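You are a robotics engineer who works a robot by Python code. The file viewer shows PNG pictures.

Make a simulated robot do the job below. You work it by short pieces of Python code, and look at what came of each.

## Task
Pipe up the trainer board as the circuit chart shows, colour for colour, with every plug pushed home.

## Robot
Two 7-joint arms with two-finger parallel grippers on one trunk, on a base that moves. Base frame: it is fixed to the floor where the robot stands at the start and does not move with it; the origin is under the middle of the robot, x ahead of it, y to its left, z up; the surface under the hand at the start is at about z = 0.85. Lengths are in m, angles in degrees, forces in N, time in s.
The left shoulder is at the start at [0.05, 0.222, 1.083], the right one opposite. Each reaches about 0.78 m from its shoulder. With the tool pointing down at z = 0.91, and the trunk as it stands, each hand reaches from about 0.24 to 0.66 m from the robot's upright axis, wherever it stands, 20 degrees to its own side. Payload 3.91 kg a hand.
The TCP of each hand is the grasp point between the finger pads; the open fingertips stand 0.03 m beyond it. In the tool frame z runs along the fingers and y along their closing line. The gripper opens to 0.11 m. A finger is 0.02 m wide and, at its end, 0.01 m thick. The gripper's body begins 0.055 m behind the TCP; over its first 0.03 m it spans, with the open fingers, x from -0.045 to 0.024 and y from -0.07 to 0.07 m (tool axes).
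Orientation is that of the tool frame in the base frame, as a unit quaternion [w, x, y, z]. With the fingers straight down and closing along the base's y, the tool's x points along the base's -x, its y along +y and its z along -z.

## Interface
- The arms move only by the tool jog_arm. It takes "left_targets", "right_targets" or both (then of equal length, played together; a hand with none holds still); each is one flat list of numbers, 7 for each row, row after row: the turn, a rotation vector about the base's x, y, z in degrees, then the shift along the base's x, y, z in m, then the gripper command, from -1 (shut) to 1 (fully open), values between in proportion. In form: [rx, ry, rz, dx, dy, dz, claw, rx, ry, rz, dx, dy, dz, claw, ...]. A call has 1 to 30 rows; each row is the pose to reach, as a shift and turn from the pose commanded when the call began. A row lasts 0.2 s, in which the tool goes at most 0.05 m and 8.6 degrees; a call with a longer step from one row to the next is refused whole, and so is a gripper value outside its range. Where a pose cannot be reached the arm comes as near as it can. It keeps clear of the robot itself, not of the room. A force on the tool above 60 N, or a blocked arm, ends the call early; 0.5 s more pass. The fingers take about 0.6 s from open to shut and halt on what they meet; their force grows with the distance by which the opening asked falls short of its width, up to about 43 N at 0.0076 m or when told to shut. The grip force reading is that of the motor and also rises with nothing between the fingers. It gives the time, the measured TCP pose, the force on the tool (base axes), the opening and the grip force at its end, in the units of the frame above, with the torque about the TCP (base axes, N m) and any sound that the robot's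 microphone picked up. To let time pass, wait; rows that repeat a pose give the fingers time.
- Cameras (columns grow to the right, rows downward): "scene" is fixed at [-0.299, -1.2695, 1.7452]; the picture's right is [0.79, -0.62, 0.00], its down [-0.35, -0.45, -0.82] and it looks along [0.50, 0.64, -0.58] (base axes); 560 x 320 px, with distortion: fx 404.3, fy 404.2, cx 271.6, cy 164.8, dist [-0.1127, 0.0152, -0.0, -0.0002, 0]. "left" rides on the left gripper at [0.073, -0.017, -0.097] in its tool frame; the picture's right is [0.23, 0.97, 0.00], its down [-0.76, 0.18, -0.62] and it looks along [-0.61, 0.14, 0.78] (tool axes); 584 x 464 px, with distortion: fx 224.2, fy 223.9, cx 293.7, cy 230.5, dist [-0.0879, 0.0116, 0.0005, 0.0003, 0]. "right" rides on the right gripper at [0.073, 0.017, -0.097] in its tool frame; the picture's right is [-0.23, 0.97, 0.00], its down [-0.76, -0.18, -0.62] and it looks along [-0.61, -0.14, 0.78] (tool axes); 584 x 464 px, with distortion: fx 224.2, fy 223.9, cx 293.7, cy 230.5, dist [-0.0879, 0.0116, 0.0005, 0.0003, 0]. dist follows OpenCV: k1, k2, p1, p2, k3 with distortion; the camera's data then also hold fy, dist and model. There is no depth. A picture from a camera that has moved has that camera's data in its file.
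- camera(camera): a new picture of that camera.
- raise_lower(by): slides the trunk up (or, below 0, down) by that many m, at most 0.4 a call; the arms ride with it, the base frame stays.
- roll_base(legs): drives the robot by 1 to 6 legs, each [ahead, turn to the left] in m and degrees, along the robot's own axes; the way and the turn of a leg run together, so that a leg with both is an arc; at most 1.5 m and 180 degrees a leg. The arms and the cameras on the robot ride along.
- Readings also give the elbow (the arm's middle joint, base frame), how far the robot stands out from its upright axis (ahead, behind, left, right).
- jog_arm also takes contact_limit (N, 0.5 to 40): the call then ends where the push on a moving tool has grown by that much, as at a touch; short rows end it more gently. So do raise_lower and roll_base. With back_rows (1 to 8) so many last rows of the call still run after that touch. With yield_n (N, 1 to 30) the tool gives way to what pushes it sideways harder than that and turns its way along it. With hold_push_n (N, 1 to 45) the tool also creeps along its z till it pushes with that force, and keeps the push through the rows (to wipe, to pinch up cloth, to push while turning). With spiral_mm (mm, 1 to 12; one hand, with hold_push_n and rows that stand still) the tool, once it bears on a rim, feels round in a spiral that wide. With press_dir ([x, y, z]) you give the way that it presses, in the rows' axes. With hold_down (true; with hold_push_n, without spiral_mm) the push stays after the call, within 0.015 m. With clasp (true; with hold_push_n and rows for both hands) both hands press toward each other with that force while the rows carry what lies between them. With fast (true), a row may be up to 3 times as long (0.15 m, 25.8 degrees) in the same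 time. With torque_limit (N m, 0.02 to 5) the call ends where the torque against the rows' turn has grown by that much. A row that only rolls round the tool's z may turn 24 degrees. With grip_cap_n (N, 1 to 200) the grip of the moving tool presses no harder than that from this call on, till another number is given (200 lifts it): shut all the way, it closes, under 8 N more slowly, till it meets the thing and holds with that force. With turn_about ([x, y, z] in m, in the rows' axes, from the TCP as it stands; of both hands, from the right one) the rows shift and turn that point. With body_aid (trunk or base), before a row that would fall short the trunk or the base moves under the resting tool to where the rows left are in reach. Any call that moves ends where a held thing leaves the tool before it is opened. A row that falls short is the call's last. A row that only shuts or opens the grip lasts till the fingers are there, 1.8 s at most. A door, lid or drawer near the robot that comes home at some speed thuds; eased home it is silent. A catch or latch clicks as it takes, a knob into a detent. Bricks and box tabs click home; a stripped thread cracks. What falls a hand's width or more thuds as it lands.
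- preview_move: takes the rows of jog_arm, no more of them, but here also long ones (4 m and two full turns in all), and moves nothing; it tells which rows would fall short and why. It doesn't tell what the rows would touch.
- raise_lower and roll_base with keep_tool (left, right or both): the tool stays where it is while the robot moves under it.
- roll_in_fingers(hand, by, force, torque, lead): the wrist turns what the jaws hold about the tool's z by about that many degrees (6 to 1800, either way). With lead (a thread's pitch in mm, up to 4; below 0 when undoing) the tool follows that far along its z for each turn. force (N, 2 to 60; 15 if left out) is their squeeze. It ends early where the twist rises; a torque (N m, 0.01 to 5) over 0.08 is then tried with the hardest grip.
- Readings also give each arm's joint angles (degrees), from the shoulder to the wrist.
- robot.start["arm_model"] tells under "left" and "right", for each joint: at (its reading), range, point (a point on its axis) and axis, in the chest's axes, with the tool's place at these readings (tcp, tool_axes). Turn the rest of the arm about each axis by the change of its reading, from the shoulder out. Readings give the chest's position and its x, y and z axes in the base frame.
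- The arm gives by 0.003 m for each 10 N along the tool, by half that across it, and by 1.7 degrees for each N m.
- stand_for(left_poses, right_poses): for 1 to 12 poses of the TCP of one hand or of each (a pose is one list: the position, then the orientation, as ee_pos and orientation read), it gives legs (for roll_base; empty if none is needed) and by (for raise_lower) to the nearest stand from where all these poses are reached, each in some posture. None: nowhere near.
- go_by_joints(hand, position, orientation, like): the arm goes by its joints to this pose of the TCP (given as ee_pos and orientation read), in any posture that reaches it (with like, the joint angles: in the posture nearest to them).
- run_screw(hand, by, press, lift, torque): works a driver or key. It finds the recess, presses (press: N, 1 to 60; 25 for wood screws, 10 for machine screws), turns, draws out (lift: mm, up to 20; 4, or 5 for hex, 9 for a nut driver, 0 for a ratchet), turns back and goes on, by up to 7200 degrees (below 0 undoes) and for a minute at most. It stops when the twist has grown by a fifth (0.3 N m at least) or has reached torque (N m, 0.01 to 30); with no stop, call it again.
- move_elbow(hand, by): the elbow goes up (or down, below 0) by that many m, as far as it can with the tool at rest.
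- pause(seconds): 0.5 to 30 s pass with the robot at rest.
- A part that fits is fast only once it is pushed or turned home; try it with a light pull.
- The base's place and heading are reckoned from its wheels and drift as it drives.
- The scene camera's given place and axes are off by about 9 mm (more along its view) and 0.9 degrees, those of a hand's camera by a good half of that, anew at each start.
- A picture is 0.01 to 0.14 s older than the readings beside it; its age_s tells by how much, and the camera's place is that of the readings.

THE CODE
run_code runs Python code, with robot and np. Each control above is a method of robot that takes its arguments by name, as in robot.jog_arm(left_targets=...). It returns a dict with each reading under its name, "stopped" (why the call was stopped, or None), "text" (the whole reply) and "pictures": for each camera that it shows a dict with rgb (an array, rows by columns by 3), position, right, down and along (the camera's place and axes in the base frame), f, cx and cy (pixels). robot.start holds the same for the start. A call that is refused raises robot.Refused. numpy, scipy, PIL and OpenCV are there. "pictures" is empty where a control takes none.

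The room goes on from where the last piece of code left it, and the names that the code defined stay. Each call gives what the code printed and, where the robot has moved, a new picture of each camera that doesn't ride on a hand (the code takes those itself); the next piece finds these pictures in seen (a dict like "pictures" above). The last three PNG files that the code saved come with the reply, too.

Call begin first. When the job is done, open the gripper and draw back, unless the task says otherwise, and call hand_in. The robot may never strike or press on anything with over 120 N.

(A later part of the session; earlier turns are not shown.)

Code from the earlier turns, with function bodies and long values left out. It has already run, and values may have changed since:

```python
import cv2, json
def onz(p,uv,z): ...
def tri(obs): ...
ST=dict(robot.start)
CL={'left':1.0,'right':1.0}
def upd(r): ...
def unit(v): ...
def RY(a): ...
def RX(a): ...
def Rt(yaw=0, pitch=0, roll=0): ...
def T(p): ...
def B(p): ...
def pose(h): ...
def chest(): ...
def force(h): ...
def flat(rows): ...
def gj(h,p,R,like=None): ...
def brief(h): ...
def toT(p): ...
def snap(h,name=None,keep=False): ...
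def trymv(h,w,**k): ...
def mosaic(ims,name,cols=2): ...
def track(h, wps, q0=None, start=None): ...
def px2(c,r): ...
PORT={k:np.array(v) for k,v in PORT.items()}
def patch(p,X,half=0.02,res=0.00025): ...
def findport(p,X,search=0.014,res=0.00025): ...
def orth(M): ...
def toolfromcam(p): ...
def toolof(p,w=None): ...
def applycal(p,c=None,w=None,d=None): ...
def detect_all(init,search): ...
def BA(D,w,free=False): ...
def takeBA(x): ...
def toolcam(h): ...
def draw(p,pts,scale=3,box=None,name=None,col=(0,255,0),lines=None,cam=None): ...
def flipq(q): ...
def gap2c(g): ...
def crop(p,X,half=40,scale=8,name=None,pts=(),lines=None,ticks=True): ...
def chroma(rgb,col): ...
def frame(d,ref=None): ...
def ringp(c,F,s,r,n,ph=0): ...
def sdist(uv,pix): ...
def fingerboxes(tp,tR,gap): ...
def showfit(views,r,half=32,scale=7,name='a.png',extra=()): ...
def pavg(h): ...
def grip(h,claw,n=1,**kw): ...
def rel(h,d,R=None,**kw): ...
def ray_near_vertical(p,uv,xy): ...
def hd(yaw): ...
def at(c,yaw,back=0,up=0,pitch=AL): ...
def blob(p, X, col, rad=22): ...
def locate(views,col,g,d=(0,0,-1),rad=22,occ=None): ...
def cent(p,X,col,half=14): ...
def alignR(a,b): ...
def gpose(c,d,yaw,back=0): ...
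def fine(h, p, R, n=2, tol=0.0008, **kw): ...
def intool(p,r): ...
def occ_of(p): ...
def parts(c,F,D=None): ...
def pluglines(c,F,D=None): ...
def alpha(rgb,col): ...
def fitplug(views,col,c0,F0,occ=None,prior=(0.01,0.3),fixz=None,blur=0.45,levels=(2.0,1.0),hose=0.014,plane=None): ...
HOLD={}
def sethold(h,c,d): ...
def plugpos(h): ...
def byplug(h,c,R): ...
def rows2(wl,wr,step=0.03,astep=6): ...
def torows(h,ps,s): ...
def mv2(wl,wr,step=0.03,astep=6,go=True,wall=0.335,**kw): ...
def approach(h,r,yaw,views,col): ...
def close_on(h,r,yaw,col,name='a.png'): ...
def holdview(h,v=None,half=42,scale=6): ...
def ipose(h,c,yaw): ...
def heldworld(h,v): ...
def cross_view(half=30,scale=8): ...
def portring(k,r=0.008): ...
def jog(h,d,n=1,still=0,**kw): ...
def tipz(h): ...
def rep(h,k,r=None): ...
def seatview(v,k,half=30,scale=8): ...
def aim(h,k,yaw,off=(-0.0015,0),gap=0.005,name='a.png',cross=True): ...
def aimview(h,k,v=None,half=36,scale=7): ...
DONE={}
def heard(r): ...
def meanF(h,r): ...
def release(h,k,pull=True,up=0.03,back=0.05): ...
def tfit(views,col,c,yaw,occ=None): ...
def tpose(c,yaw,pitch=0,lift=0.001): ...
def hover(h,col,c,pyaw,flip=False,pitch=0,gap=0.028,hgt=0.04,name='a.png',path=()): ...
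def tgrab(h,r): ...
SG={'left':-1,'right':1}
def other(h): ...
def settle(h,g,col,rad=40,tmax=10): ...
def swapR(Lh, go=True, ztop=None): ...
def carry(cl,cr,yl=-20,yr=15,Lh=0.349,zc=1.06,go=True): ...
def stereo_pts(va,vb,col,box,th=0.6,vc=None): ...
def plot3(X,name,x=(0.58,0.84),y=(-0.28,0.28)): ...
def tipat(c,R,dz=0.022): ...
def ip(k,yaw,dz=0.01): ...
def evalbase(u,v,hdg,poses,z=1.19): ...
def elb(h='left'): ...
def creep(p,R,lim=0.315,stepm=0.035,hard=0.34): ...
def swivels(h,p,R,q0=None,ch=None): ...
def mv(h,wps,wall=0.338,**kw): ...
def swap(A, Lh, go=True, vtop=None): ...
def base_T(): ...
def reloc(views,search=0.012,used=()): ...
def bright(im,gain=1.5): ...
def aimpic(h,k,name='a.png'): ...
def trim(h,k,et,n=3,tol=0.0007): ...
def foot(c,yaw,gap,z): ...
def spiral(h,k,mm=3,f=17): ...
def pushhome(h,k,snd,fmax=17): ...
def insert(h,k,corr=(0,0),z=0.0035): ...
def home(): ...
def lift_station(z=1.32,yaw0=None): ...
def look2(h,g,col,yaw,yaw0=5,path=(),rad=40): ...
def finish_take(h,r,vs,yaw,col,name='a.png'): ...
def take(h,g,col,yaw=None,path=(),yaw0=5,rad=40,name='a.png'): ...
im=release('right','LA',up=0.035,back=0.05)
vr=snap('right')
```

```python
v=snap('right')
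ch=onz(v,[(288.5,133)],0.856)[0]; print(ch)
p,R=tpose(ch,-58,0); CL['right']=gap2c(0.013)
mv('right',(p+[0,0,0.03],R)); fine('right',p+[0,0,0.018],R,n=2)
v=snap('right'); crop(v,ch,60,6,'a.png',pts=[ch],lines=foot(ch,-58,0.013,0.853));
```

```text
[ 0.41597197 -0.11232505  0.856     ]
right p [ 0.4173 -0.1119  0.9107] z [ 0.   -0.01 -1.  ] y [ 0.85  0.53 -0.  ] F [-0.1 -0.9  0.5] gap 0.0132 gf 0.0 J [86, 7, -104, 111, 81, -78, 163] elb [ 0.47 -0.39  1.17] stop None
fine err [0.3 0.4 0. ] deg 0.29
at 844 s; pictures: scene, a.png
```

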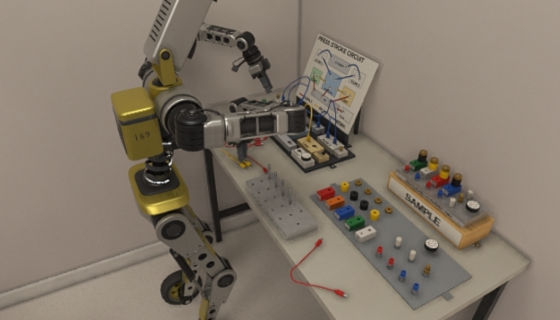

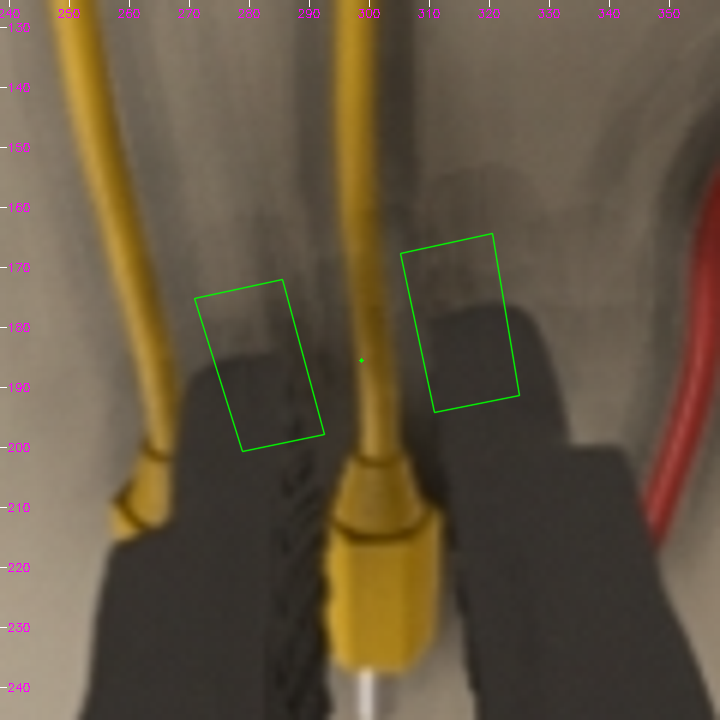

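```python
jog('right',-0.002*hd(-58)+[0,0,-0.021],8,contact_limit=3); print(pavg('right')[0],ST['stopped'] is not None)
jog('right',[0,0,0.0008],1); grip('right',-1,6,grip_cap_n=18)
HOLD['right']=(np.array([0,0,0.026]),np.array([-1.,0,0]))
c=plugpos('right')
mv('right',[byplug('right',[0.44,-0.11,0.95],Rt(-50,0)),byplug('right',[0.48,-0.12,1.06],Rt(-30,12)),byplug('right',[0.52,-0.13,1.16],Rt(-5,35)),byplug('right',[0.565,-0.135,1.25],Rt(15,55)),byplug('right',[0.59,-0.14,1.29],Rt(25,68))],step=0.02,astep=5)
g=plugpos('right')+[-0.015,-0.015,-0.257]
take('left',g,'y')
```

```text
[ 0.41541774 -0.11206494  0.88009261] True
right p [ 0.4148 -0.1118  0.8811] z [-0.01  0.   -1.  ] y [ 0.85  0.53 -0.01] F [-0.1  0.1  0.2] gap 0.0031 gf 18.0 J [83, 7, -107, 109, 77, -75, 163] elb [ 0.47 -0.39  1.15] stop None
right p [ 0.5687 -0.1498  1.3004] z [ 0.84  0.4  -0.37] y [-0.43  0.9   0.01] F [ 0.7  0.8 -0.3] gap 0.003 gf 18.3 J [118, 32, -80, 120, 60, -72, 73] elb [ 0.4  -0.51  1.32] stop None
settled after 3 px 278 231 s 0.66
plug [ 0.5884 -0.1572  1.0357] d [ 0.076 -0.051 -0.996] tilt 5.2 err 0.131
guess off [13. -3.  2.]
fine err [ 2.2 -0.  -0. ] deg 0.10
moved [ 2.6 -0.4  0.8] d [ 0.062 -0.074 -0.995] err 0.245 in tool [[0.0041, 0.0003, 0.0252], [0.5616, -0.0225, 0.8271]]
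Traceback (most recent call last):
  File "code131", line 8, in <module>
    take('left',g,'y')
    ~~~~^^^^^^^^^^^^^^
  File "code122", line 16, in take
    finish_take(h,r,vs,yaw,col,name)
    ~~~~~~~~~~~^^^^^^^^^^^^^^^^^^^^^
  File "code122", line 6, in finish_take
    mosaic(ims,name,3); globals()['LAST']=(r2,vs); raise Exception('plug moved')
                                                   ^^^^^^^^^^^^^^^^^^^^^^^^^^^^^
Exception: plug moved
at 864 s; pictures: scene, a.png
```

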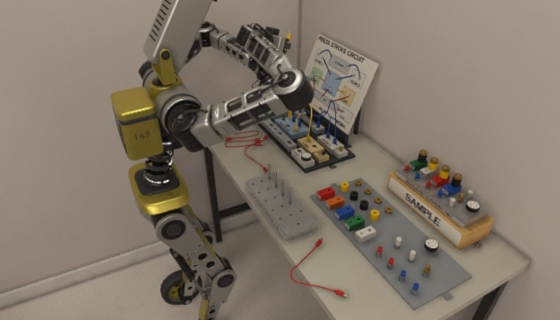

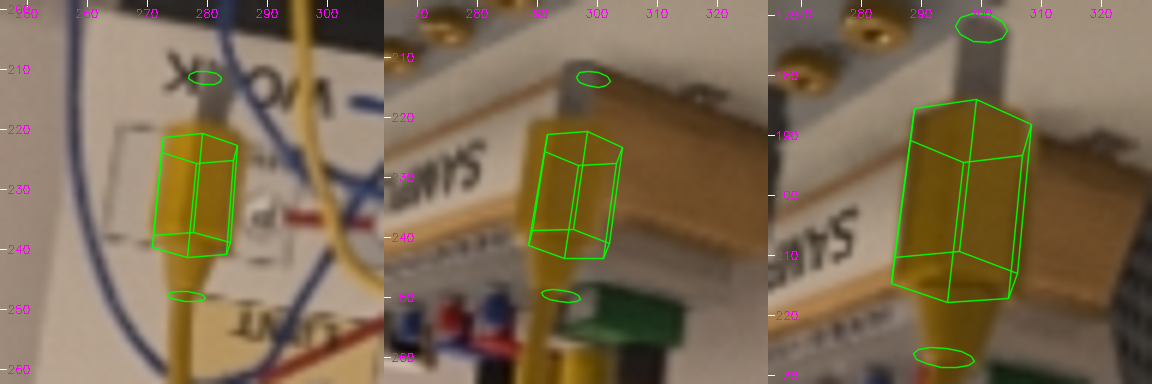

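```python
r2,vs=LAST
im=close_on('left',r2,-68,'y')
assert 0.011<ST['left_finger_gap']<0.0152
# the right hand holds the hose 3 cm short of its plug: use the shorter free length for the swap
def swap(A,Lh,go=True,vtop=None,Lfree=None):
    Bh=other(A); s=SG[A]; k=(Lfree or Lh)/0.349; zt=1.0+Lh-0.079
    vt=vtop if vtop is not None else (-0.07 if A=='right' else -0.21)
    cl=plugpos(Bh)
    l1=cl+[0,s*0.03,0.06*k]; l2=np.array([0.585,vt,(l1[2]+zt)/2]); l3=np.array([0.58,vt,zt])
    wb=[byplug(Bh,l1,Rt(-s*70,32)),byplug(Bh,l2,Rt(-s*75,25)),byplug(Bh,l3,Rt(-s*80,22))]
    wa=[byplug(A,l1+k*np.array([0.03,-s*0.16,0.21]),Rt(-s*10,62)),byplug(A,l2+[0.02,-s*(0.25*k+0.01*(k<0.95)),0.02],Rt(-s*50,32)),byplug(A,l3+[0,-s*max(0.165*k,0.135),-np.sqrt((0.255*k)**2-max(0.165*k,0.135)**2)],Rt(-s*80,-5))]
    mv2(*((wb,wa) if A=='right' else (wa,wb)),go=go)
    if not go: return
    grip(A,gap2c(0.04),2,grip_cap_n=200); HOLD.pop(A)
    p,R=pose(A)
    mv(A,[(p+[0,-s*0.05,0.02],Rt(-s*70,0)),([0.59,vt-s*0.24,1.09],Rt(0,20)),([0.56,vt-s*0.20,1.06],Rt(s*45,33))],quiet=True)
    return plugpos(Bh)+[0.015,-s*0.045,-(Lh-0.087)]
swap('right',0.287,go=False,Lfree=0.258)
g=swap('right',0.287,Lfree=0.258)
def finish_take(h,r,vs,yaw,col,name='a.png'):
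    r2,vs=approach(h,r,yaw,vs,col)
    ims=[crop(p,r2['c'],32,6,lines=pluglines(r2['c'],r2['F'])) for p in vs]
    if r2['err']>0.25 or np.linalg.norm(r2['c']-r['c'])>0.003:
        mosaic(ims,name,3); globals()['LAST']=(r2,vs); raise Exception('plug moved')
    im=close_on(h,r2,yaw,col); mosaic(ims+[cv2.resize(im,(384,384))],name,4)
    assert 0.011<ST[h+'_finger_gap']<0.0152
take('right',g,'y',yaw=62)
```

```text
left p [ 0.585  -0.146   1.0582] z [ 0.28 -0.57 -0.77] y [0.93 0.38 0.05] F [ 0.  -0.1  0.1] gap 0.0135 gf 42.3 J [106, 34, -107, 108, 93, -39, 7] elb [0.42 0.23 1.26] stop None
hold left [0.0041 0.     0.0252] alpha 34.2
span 0.176..0.238 end 0.189; rows 23 left elbow v 0.245
span 0.176..0.238 end 0.189; rows 23 left elbow v 0.245
left p [ 0.5774 -0.0636  1.2347] z [ 0.07 -0.37 -0.93] y [0.99 0.17 0.  ] F [0.  0.4 0.3] gap 0.0135 gf 42.7 J [122, 34, -94, 87, 125, -85, -24] elb [0.4  0.22 1.33] stop None
right p [ 0.5779 -0.208   1.1008] z [-0.02  0.09 -1.  ] y [ 0.98  0.18 -0.  ] F [ 1.   0.8 -0.1] gap 0.003 gf 18.1 J [111, 24, -99, 89, 112, -86, 143] elb [ 0.44 -0.48  1.28] stop None
right p [ 0.5785 -0.2083  1.101 ] z [-0.02  0.09 -1.  ] y [ 0.98  0.18 -0.  ] F [ 1.1 -0.   0.2] gap 0.0403 gf 0.1 J [111, 24, -99, 89, 112, -86, 143] elb [ 0.44 -0.48  1.28] stop None
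settled after 5 px 292 210 s 0.70
plug [ 0.5782 -0.1286  0.9972] d [ 0.055 -0.131 -0.99 ] tilt 8.2 err 0.123
guess off [-17. -15. -11.]
fine err [ 0.1  0.1 -1.2] deg 0.41
moved [-0.4  0.2  0. ] d [ 0.053 -0.124 -0.991] err 0.136 in tool [[0.004, -0.0001, 0.0242], [0.5726, 0.0016, 0.8198]]
fine err [-0.1 -0.1  0.3] deg 0.28
right p [ 0.5717 -0.1348  1.0219] z [ 0.32  0.4  -0.86] y [-0.88  0.47 -0.11] F [ 0.1 -0.2 -0.4] gap 0.0115 gf 43.4 J [100, 27, -103, 109, 78, -53, 24] elb [ 0.44 -0.49  1.24] stop None
hold right [0.0051 0.     0.0258] alpha 34.9
at 888 s; pictures: scene, a.png
```

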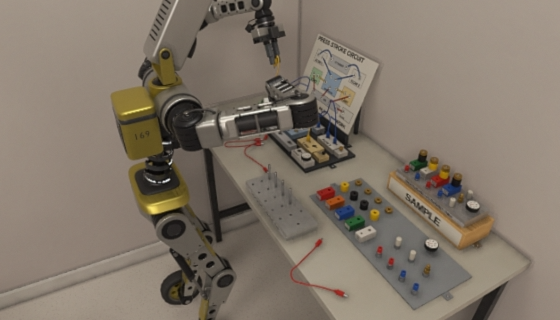

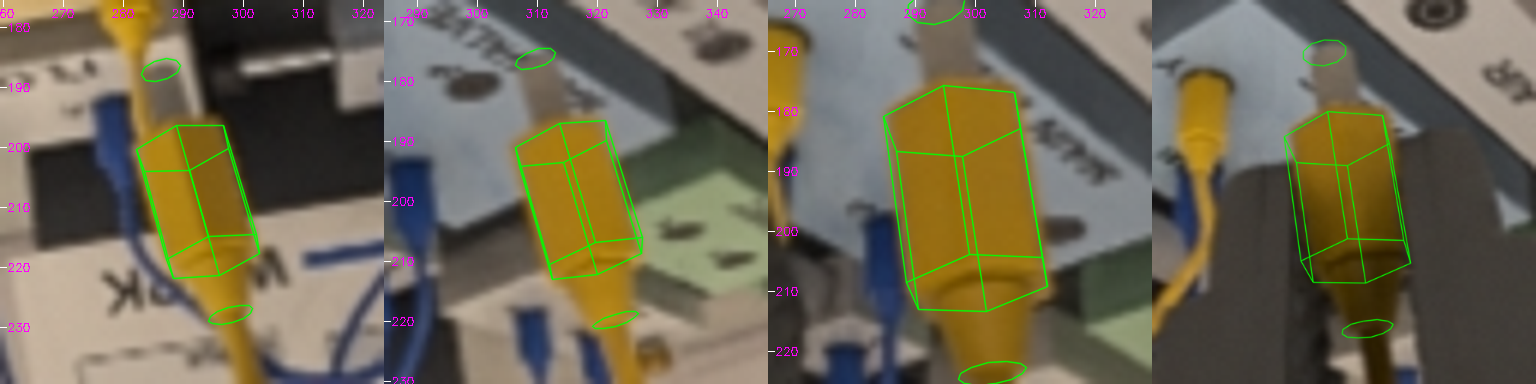

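```python
mv2([ipose('left',[0.59,-0.04,1.15],-62),ipose('left',[0.62,-0.02,1.08],-35),ipose('left',[0.65,-0.01,1.08],-25)],[ipose('right',[0.585,-0.18,1.04],55),ipose('right',[0.62,-0.195,1.08],35),ipose('right',[0.65,-0.185,1.08],28)])
r=upd(robot.roll_base(legs=[[0.02,0],[0,22]],keep_tool='both')); print(r['stopped'],base_T())
mv2([ipose('left',[0.645,0.12,1.07],-15),ipose('left',[0.65,0.21,1.03],-8)],[ipose('right',[0.64,-0.055,1.07],25),ipose('right',[0.645,0.04,1.02],22)])
upd(robot.pause(seconds=0.5)); vl=snap('left'); vr=snap('right'); reloc([vl,vr])
mosaic([vl['rgb'][:330],vr['rgb'][:330]],'b.png')
mv2([ipose('left',[0.695,0.225,0.965],-10)],[ipose('right',[0.686,0.058,0.945],20)])
aim('right','MX',20,off=(-0.0005,-0.0012)); aimpic('right','MX')
```

```text
span 0.167..0.202 end 0.175; rows 11 left elbow v 0.292
left p [ 0.6379 -0.0049  1.1034] z [ 0.51 -0.23 -0.83] y [0.42 0.91 0.  ] F [-0.1  0.6  0.3] gap 0.0134 gf 43.2 J [119, 45, -112, 108, 86, -56, 42] elb [0.37 0.27 1.29] stop None
right p [ 0.642  -0.1907  1.1049] z [ 0.5   0.27 -0.82] y [-0.47  0.88  0.  ] F [-0.7 -0.5  0.1] gap 0.0115 gf 43.0 J [109, 31, -100, 102, 81, -61, 48] elb [ 0.43 -0.5   1.28] stop None
None (array([ 0.14468796, -0.1474049 ]), 22.1)
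span 0.170..0.175 end 0.170; rows 9 left elbow v 0.324
left p [0.6395 0.2115 1.0542] z [ 0.56 -0.08 -0.83] y [ 0.14  0.99 -0.  ] F [ 0.7 -0.9 -0.3] gap 0.0134 gf 43.6 J [106, 38, -110, 87, 91, -48, 21] elb [0.27 0.33 1.25] stop None
right p [0.635  0.0355 1.0419] z [ 0.53  0.21 -0.82] y [-0.38  0.93 -0.01] F [ 0.4 -0.4  0.1] gap 0.0115 gf 42.4 J [102, 16, -104, 97, 65, -74, 87] elb [ 0.56 -0.29  1.25] stop None
n 9 of 9 shift mm [ 0.5 -1.9] turn -0.24 rms 0.68
span 0.168..0.170 end 0.168; rows 3 left elbow v 0.319
left p [0.6855 0.2276 0.988 ] z [ 0.55 -0.09 -0.83] y [0.17 0.99 0.01] F [-0.1  0.1  0. ] gap 0.0134 gf 42.5 J [94, 30, -108, 70, 94, -43, 9] elb [0.3  0.3  1.21] stop None
right p [0.6751 0.0558 0.9689] z [ 0.53  0.2  -0.82] y [-0.34  0.94  0.  ] F [ 0.4 -0.5 -0.9] gap 0.0115 gf 43.3 J [93, 11, -108, 83, 59, -66, 85] elb [ 0.57 -0.26  1.21] stop None
fine err [2.5 0.1 0.2] deg 0.28
tip-port mm [ 2.3 -1.   5.2] F [ 0.7  0.4 -0.6] gap 0.0115 | None | []
at 901 s; pictures: scene, b.png, a.png
```

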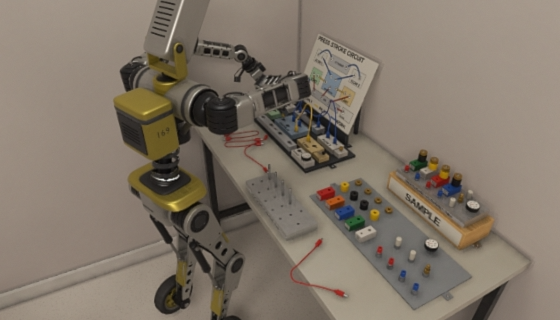

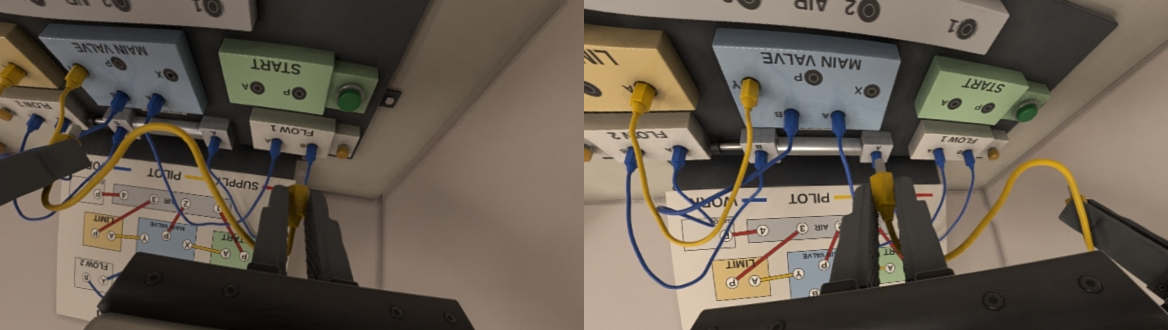

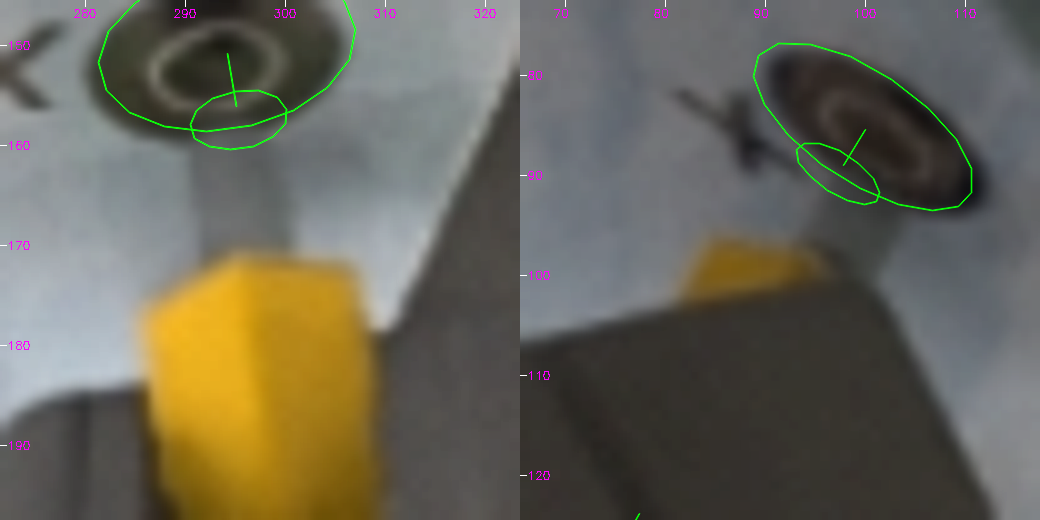

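```python
assert insert('right','MX',(-0.0018,0))
im=release('right','MX',up=0.035,back=0.05)
mv('right',([0.62,-0.02,1.0],Rt(30,33)),quiet=True)
aim('left','SA',-10,off=(0,-0.001)); aimpic('left','SA')
mosaic([im,snap('right')['rgb']],'b.png')
```

```text
trim e [ 0.3 -1.6  3.5] target [ 0.6 -1.6  3.5]
first [-0.4 -0.8 -2. ] touch
['the right tool went since the first touch: [-0.0005, 0.0009, -0.0066]', 'heard: snap', 'stopped in row 3 (right hand): it sank and bears again, or is held from two sides; the commanded pose is now the measured one']
tip-port mm [ -0.   -1.3 -11.7] F [-3.  -1.5  2.4] gap 0.0115 | stopped in row 3 (right hand): it sank and bears again, or is held from two sides; the commanded pose is now the measured one | ['heard: snap']
MX ok ['heard: snap'] e [  0.   -1.1 -11.9] F [-4.5 -5.1 21.9] -11.7:7 -11.1:11 -11.4:16 -11.9:21
pull -3.9 N: depth -11.9 -> -11.6; F now [-5.2 -2.1  4.6]
fine err [ 1.3 -0.8  0.9] deg 0.39
tip-port mm [ 1.2 -1.6  5.9] F [-0.1  0.9  1.1] gap 0.0134 | None | []
at 923 s; pictures: scene, a.png, b.png
```

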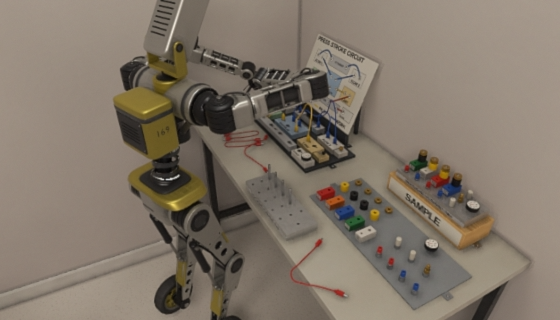

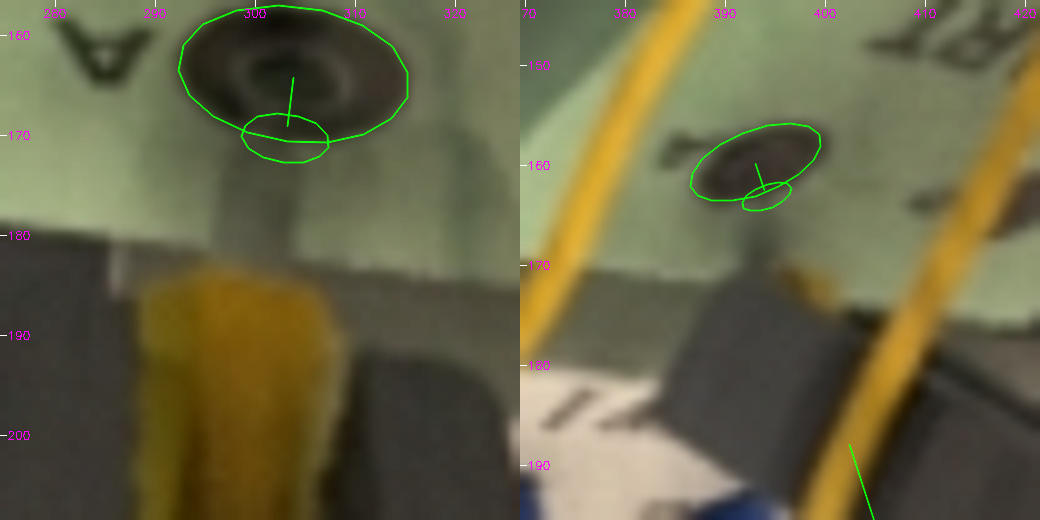

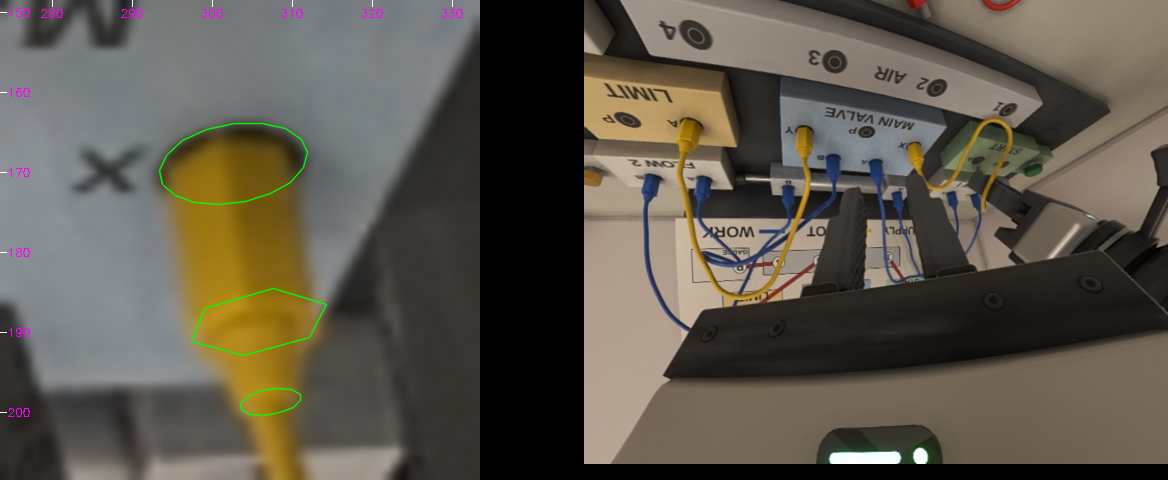

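```python
assert insert('left','SA',(-0.0017,0.0012))
im=release('left','SA',up=0.05,back=0.04)
mv('left',([0.63,0.19,1.02],Rt(-15,25)),quiet=True)
upd(robot.pause(seconds=1))
vl=snap('left'); vr=snap('right'); mosaic([vl['rgb'][:330],vr['rgb'][:330],cv2.resize(im,(330,330))],'b.png',3)
X=stereo_pts(vl,vr,'y',[(0.58,0.76),(0.02,0.22),(0.88,1.03)]); plot3(X,'a.png'); i=X[:,0].argmin(); print(X[X[:,0]<X[i,0]+0.006].mean(0))
```

```text
trim e [-0.1 -0.7  1.9] target [-0.2 -0.2  3.5]
first [-0.1 -0.5  0.9] touch
['the left tool went since the first touch: [-0.0016, 0.0004, -0.0077]', 'stopped in row 3 (left hand): it sank and bears again, or is held from two sides; the commanded pose is now the measured one']
tip-port mm [-0.6  0.2 -6.4] F [-3.4  0.2  2.4] gap 0.0134 | stopped in row 3 (left hand): it sank and bears again, or is held from two sides; the commanded pose is now the measured one | []
SA ok ['heard: snap'] e [ -0.8  -0.6 -10.4] F [-10.4   2.1  19.4] -7.5:6 -7.0:12 -7.5:12 -11.3:12 -10.7:14 -10.2:16 -10.4:19
pull -2.1 N: depth -10.4 -> -10.4; F now [-5.5  0.7  6.6]
[0.598 0.038 0.99 ]
at 948 s; pictures: scene, b.png, a.png
```

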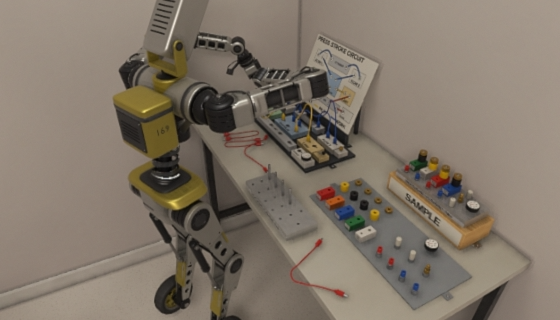

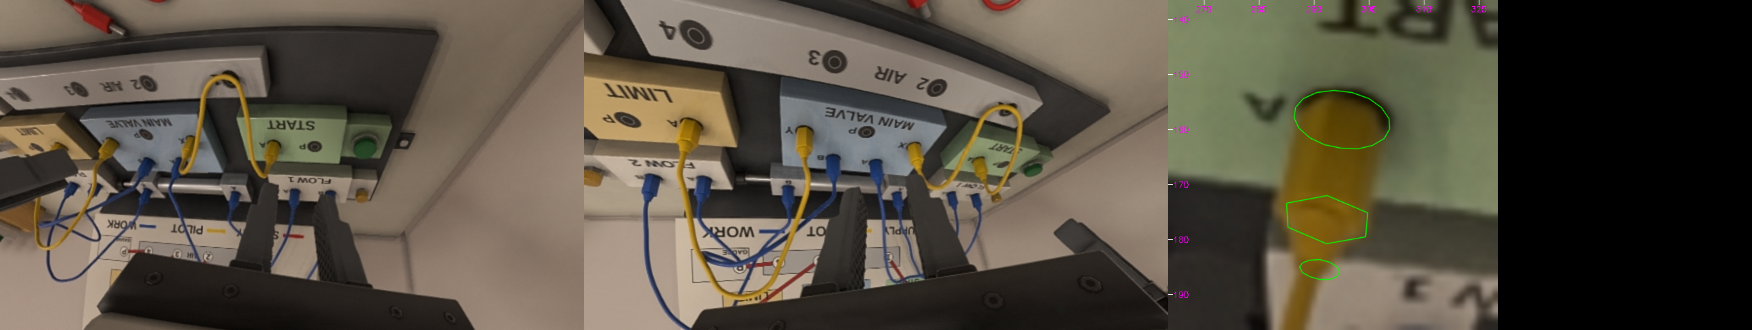

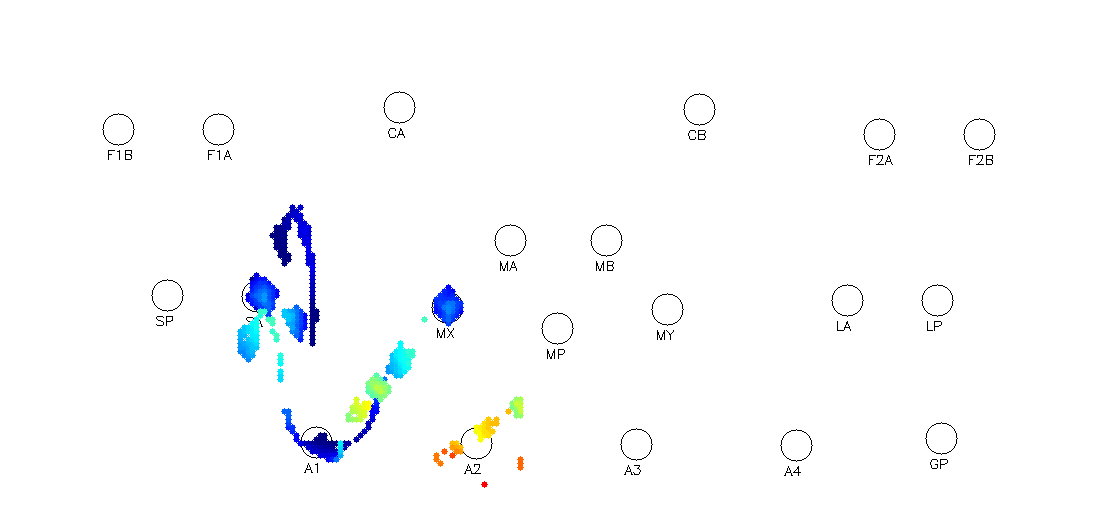

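```python
mv('left',[([0.62,0.15,1.0],Rt(-55,12)),([0.616,0.117,0.96],Rt(-90,0))],claw=gap2c(0.03))
vc=snap('left'); vr=snap('right')
X=stereo_pts(vl,vr,'y',[(0.59,0.66),(0.07,0.16),(0.88,0.96)],vc=vc,th=0.4)
for v0 in (0.10,0.11,0.12,0.13):
    Y=X[(abs(X[:,1]-v0)<0.003)]
    if len(Y): print(v0,np.round(Y.mean(0),3),np.round(Y.std(0),3))
mosaic([draw(vc,[],1.4,(100,50,500,300)),draw(vr,[],1.4,(184,50,584,300))],'a.png')
```

```text
left p [0.6143 0.1171 0.9595] z [ 0.  0. -1.] y [ 1. -0.  0.] F [-0.4  0.1 -0.1] gap 0.0305 gf 0.0 J [94, 14, -107, 67, 100, -76, -61] elb [0.36 0.24 1.21] stop None
0.1 [0.623 0.1   0.889] [0.002 0.002 0.001]
0.11 [0.617 0.11  0.887] [0.001 0.002 0.002]
0.12 [0.616 0.121 0.887] [0.002 0.002 0.004]
0.13 [0.618 0.13  0.896] [0.002 0.002 0.002]
at 950 s; pictures: scene, a.png
```

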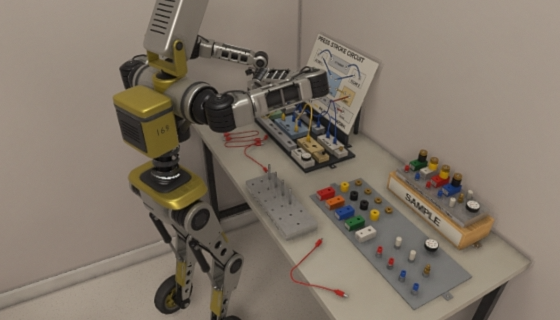

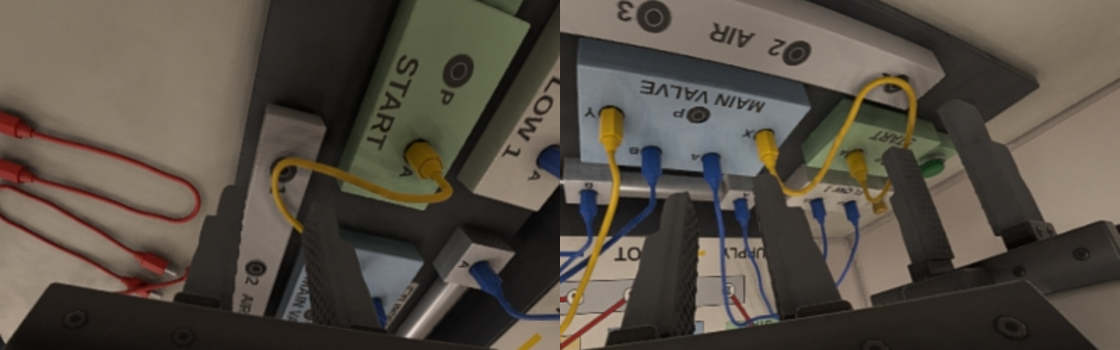

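```python
Ra=Rt(-90,0); CL['left']=gap2c(0.016)
fine('left',np.array([0.616,0.117,0.93]),Ra,n=2)
jog('left',[0,0,-0.017],7,contact_limit=3); print(pavg('left')[0],ST['stopped'] is not None)
jog('left',[0,0,0.0006],1); grip('left',-1,6,grip_cap_n=10)
assert ST['left_finger_gap']>0.002
path=[tipat([0.622,0.114,0.945],RY(-5)@Ra,0.027),tipat([0.66,0.108,0.99],RY(-15)@Ra,0.027),tipat([0.712,0.105,1.0],RY(-28)@Ra,0.027),tipat([0.755,0.105,0.98],RY(-38)@Ra,0.027)]
rr=mv('left',path,step=0.02,contact_limit=3)
upd(robot.pause(seconds=2)); v1=snap('right')
grip('left',gap2c(0.018),2,grip_cap_n=200)
p,R=pose('left')
mv('left',[(p-0.05*R[:,2],R),([0.65,0.14,1.06],Rt(-30,25))],quiet=True)
upd(robot.pause(seconds=2))
mosaic([v1['rgb'][:330],snap('right')['rgb'][:330],snap('left')['rgb'][:330]],'a.png',3)
```

```text
fine err [0.8 0.3 0.2] deg 0.50
[0.61626282 0.11649153 0.91662144] True
left p [0.617  0.1166 0.9166] z [-0.  0. -1.] y [ 1.    0.01 -0.  ] F [0.8 0.8 0.8] gap 0.0035 gf 10.7 J [91, 12, -111, 64, 100, -72, -61] elb [0.37 0.23 1.19] stop None
left p [0.7383 0.104  1.0015] z [ 0.62 -0.   -0.79] y [ 0.79 -0.    0.62] F [0.1 0.4 0.1] gap 0.0035 gf 11.1 J [95, 11, -108, 65, 76, -45, -47] elb [0.37 0.23 1.22] stop None
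left p [0.7381 0.1039 1.0019] z [ 0.62 -0.   -0.79] y [ 0.79 -0.    0.62] F [-0.  -0.3  0.1] gap 0.0187 gf 0.1 J [95, 11, -108, 65, 76, -45, -47] elb [0.37 0.23 1.22] stop None
at 973 s; pictures: scene, a.png
```

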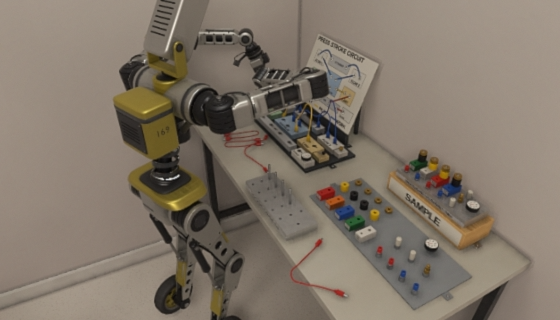

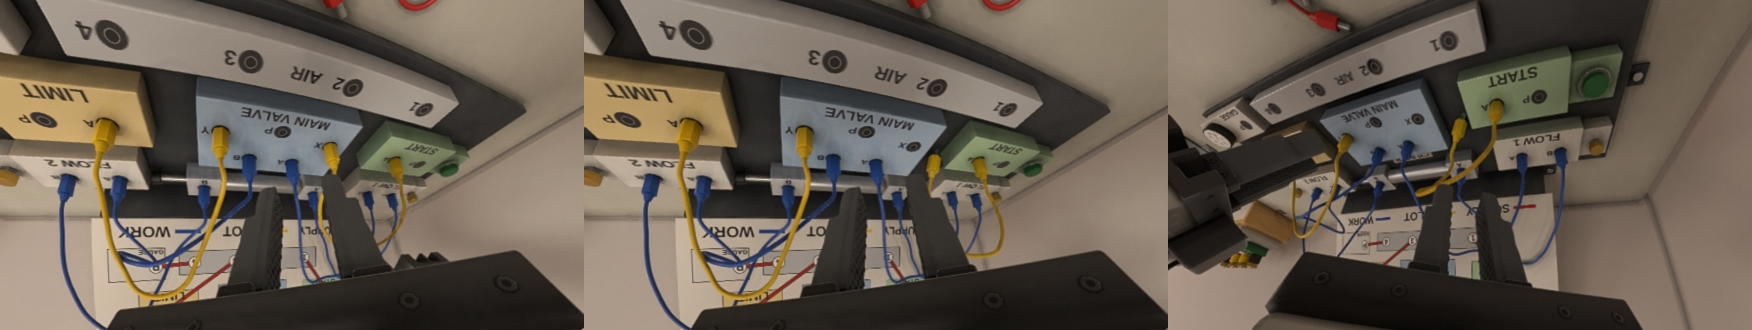

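```python
DONE.pop('MX')
vl=snap('left'); vr=snap('right')
g,e=tri([(vl,(291,127)),(vr,(350,166))]); print(g,e)
mosaic([crop(vl,(300,150),60,7),crop(vr,(360,185),60,7)],'a.png')
print(ST['text'][-600:])
```

```text
[0.71314701 0.10055587 0.8842147 ] [array([-0.2,  1.9]), array([ 0.9, -1.7])]
os: [0.6097, -0.1296, 0.9996]
right_orientation: [0.282, -0.163, 0.944, 0.048]
right_ft_force: [-0.4, -0.5, 1.0]
right_mean force: [-0.01, 0.04, 0.07]
right_moment: [0.0, 0.02, 0.01]
right_finger_gap: 0.0255
right_grasp_force: 0.1
right_joint angles: [98.1, 28.2, -107.0, 109.8, 58.1, -68.1, 83.4]
right_elbow: [0.5016, -0.4467, 1.2318]
trunk travel left (down, up): [-0.439, 0.044]
robot x, y, heading: [0.116, -0.1709, 11.8]
stands out: [0.62, 0.293, 0.41, 0.409]
chest position: [0.1173, -0.1699, 1.1985]
chest axes: [[0.9792, 0.2029, 0.0], [-0.2029, 0.9792, 0.0], [0.0, 0.0, 1.0]]
stops so far: 3
at 973 s; pictures: a.png
```

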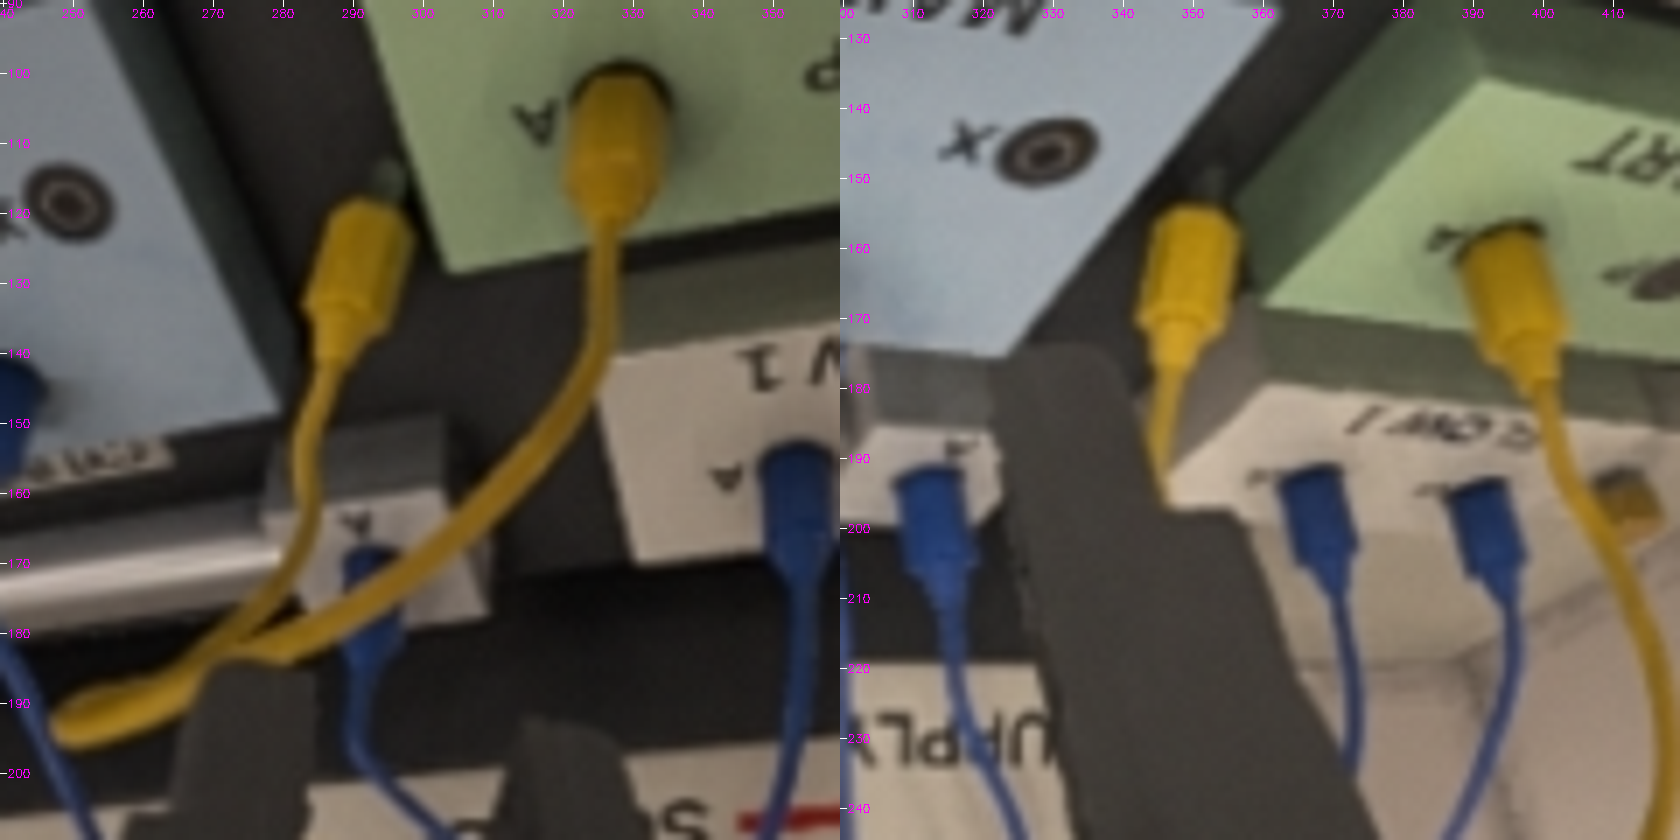

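```python
tb,_=tri([(vl,(286.5,141.5)),(vr,(346.5,177))]); tt,_=tri([(vl,(295,113.5)),(vr,(352.5,149))]); print(tb,tt,np.linalg.norm(tb-tt))
r=fitplug([vl,vr],'y',g,frame(unit(tt-tb)),hose=0.006); print(r['c'],r['d'],r['err'])
print('valve corner',onz(vl,[(279.5,148.5)],0.8856),'start corner',onz(vl,[(303.5,128.5)],0.8856))
showfit([vl,vr],r,half=30,scale=8)
X=stereo_pts(vl,vr,'y',[(0.66,0.84),(0.02,0.22),(0.87,1.05)]); plot3(X,'b.png')
```

```text
[0.71927702 0.09442418 0.8989704 ] [0.70803972 0.10554351 0.86323124] 0.03907945996946077
[0.71389511 0.09973918 0.88159677] [-0.26772097  0.26667576 -0.9258561 ] 0.08283383539415595
valve corner [[0.73897299 0.07582401 0.8856    ]] start corner [[0.71520054 0.11648653 0.8856    ]]
at 973 s; pictures: a.png, b.png
```

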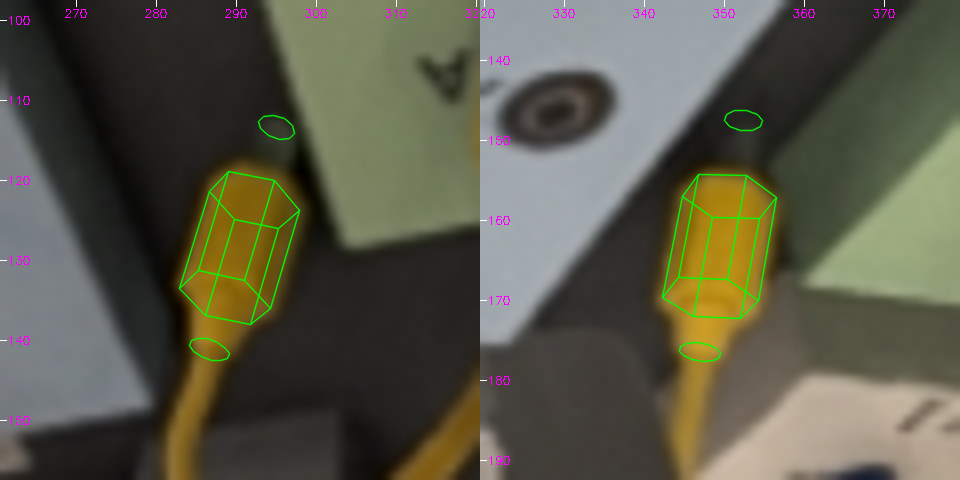

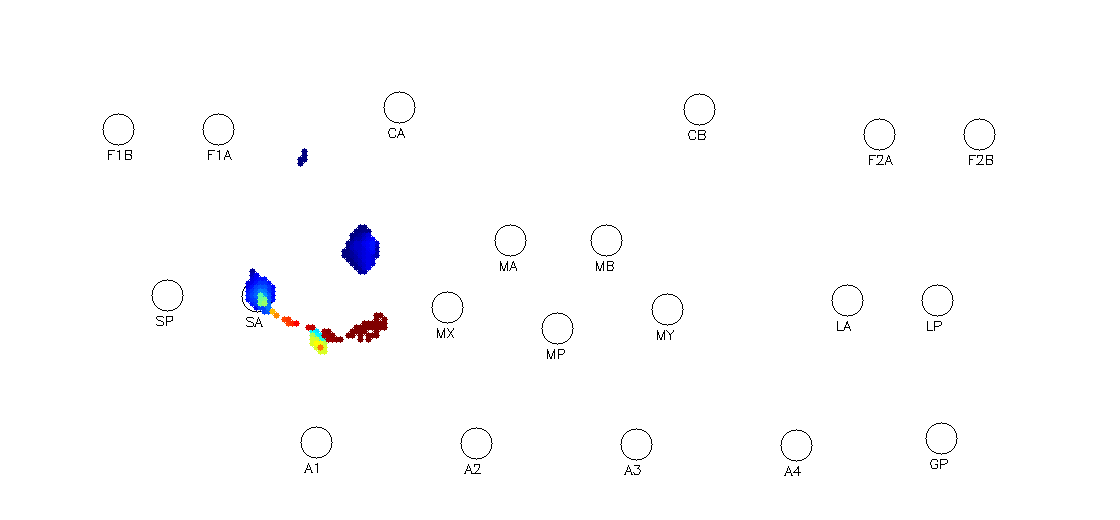

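```python
CL['right']=gap2c(0.07)
mv('right',([0.615,0.045,0.975],Rt(22,42)),step=0.02); upd(robot.pause(seconds=0.5)); v3=snap('right')
X=stereo_pts(vl,vr,'y',[(0.64,0.80),(0.03,0.18),(0.87,1.06)],vc=v3,th=0.3)
for z0 in np.arange(0.90,1.04,0.01):
    Y=X[abs(X[:,2]-z0)<0.003]; 
    A_=Y[Y[:,1]<0.108]; B_=Y[Y[:,1]>=0.108]
    print('%.2f'%z0,np.round(A_.mean(0)[:2],3) if len(A_) else None,np.round(B_.mean(0)[:2],3) if len(B_) else None)
draw(v3,X[::3],2.2,(100,40,520,300),'a.png');
```

```text
right p [0.6156 0.0451 0.974 ] z [ 0.62  0.25 -0.74] y [-0.38  0.93  0.  ] F [ 0.6 -1.1  0.9] gap 0.0694 gf 0.1 J [92, 14, -108, 100, 45, -75, 99] elb [ 0.57 -0.27  1.2 ] stop None
0.90 [0.715 0.095] [0.692 0.15 ]
0.91 [0.722 0.092] [0.686 0.147]
0.92 None None
0.93 None None
0.94 None None
0.95 None None
0.96 None None
0.97 None None
0.98 None None
0.99 None [0.677 0.13 ]
1.00 None [0.673 0.12 ]
1.01 [0.675 0.097] [0.671 0.108]
1.02 None None
1.03 None None
1.04 None None
at 974 s; pictures: scene, a.png
```

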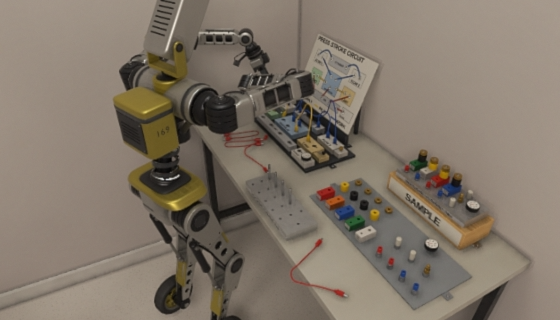

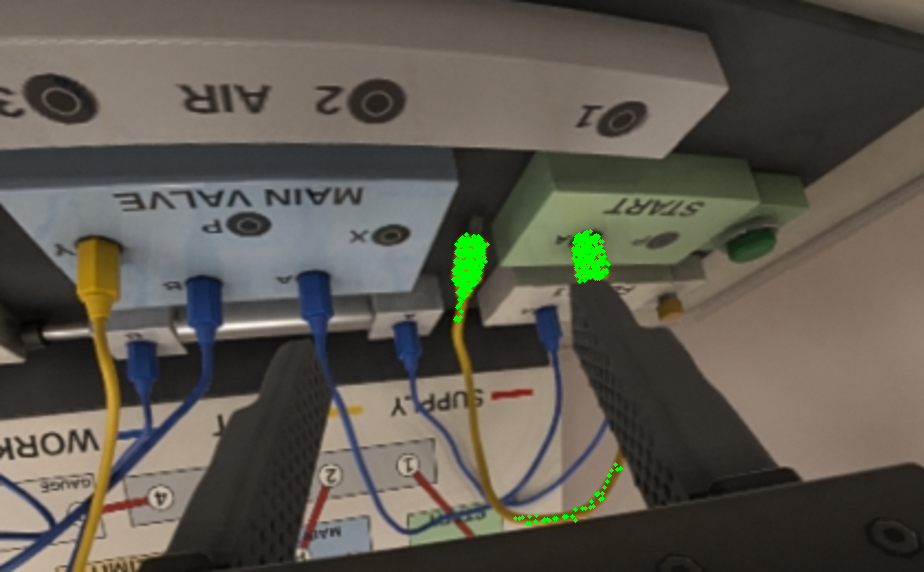

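```python
Rr=Rt(15,40); tm=np.array([0.7255,0.0925,0.911]); CL['right']=gap2c(0.028)
mv('right',tipat(tm-0.05*hd(15)+[0,0,0.006],Rr,0.03),step=0.02,contact_limit=3,quiet=True)
mv('right',tipat(tm-0.012*hd(15),Rr,0.03),step=0.01,contact_limit=3)
vr=snap('right'); vl=snap('left')
mosaic([crop(vr,(300,180),60,6),crop(vl,(285,150),60,6)],'a.png')
```

```text
right p [0.6956 0.0846 0.9351] z [ 0.62  0.17 -0.76] y [-0.26  0.97  0.  ] F [-0.2  0.4  0.1] gap 0.0282 gf 0.0 J [84, 4, -106, 69, 48, -66, 89] elb [ 0.55 -0.22  1.17] stop None
at 979 s; pictures: scene, a.png
```

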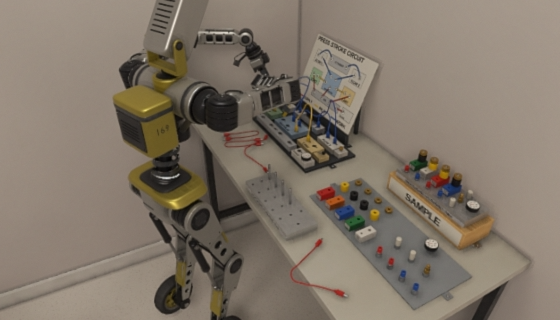

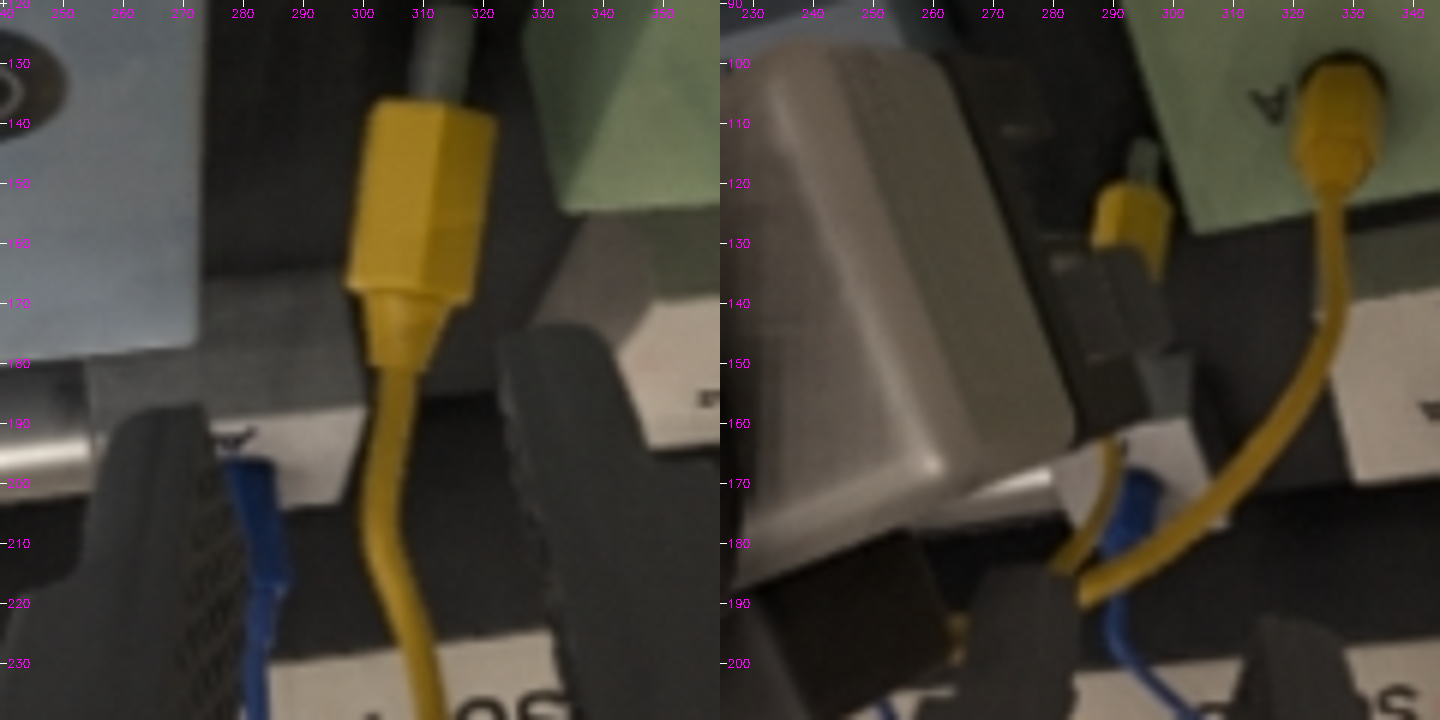

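```python
import inspect
print(pose('right'),pose('left'))
vr=snap('right','r.png'); vl=snap('left','l.png')
print(PORT['MX'],PORT['SA'])
```

```text
(array([0.69557636, 0.08463447, 0.9351    ]), array([[-7.38295234e-01, -2.57872726e-01,  6.23234951e-01],
       [-1.96919703e-01,  9.66178875e-01,  1.66496282e-01],
       [-6.45091294e-01,  1.96170079e-04, -7.64105479e-01]])) (array([0.6499834 , 0.14312493, 1.0616    ]), array([[-0.78495235,  0.49685622,  0.37011311],
       [ 0.45110492,  0.86782595, -0.20828458],
       [-0.42468125,  0.00346638, -0.9053363 ]]))
[0.68610552 0.05624544 0.8856    ] [0.69161947 0.15112531 0.8856    ]
at 979 s; pictures: r.png, l.png
```

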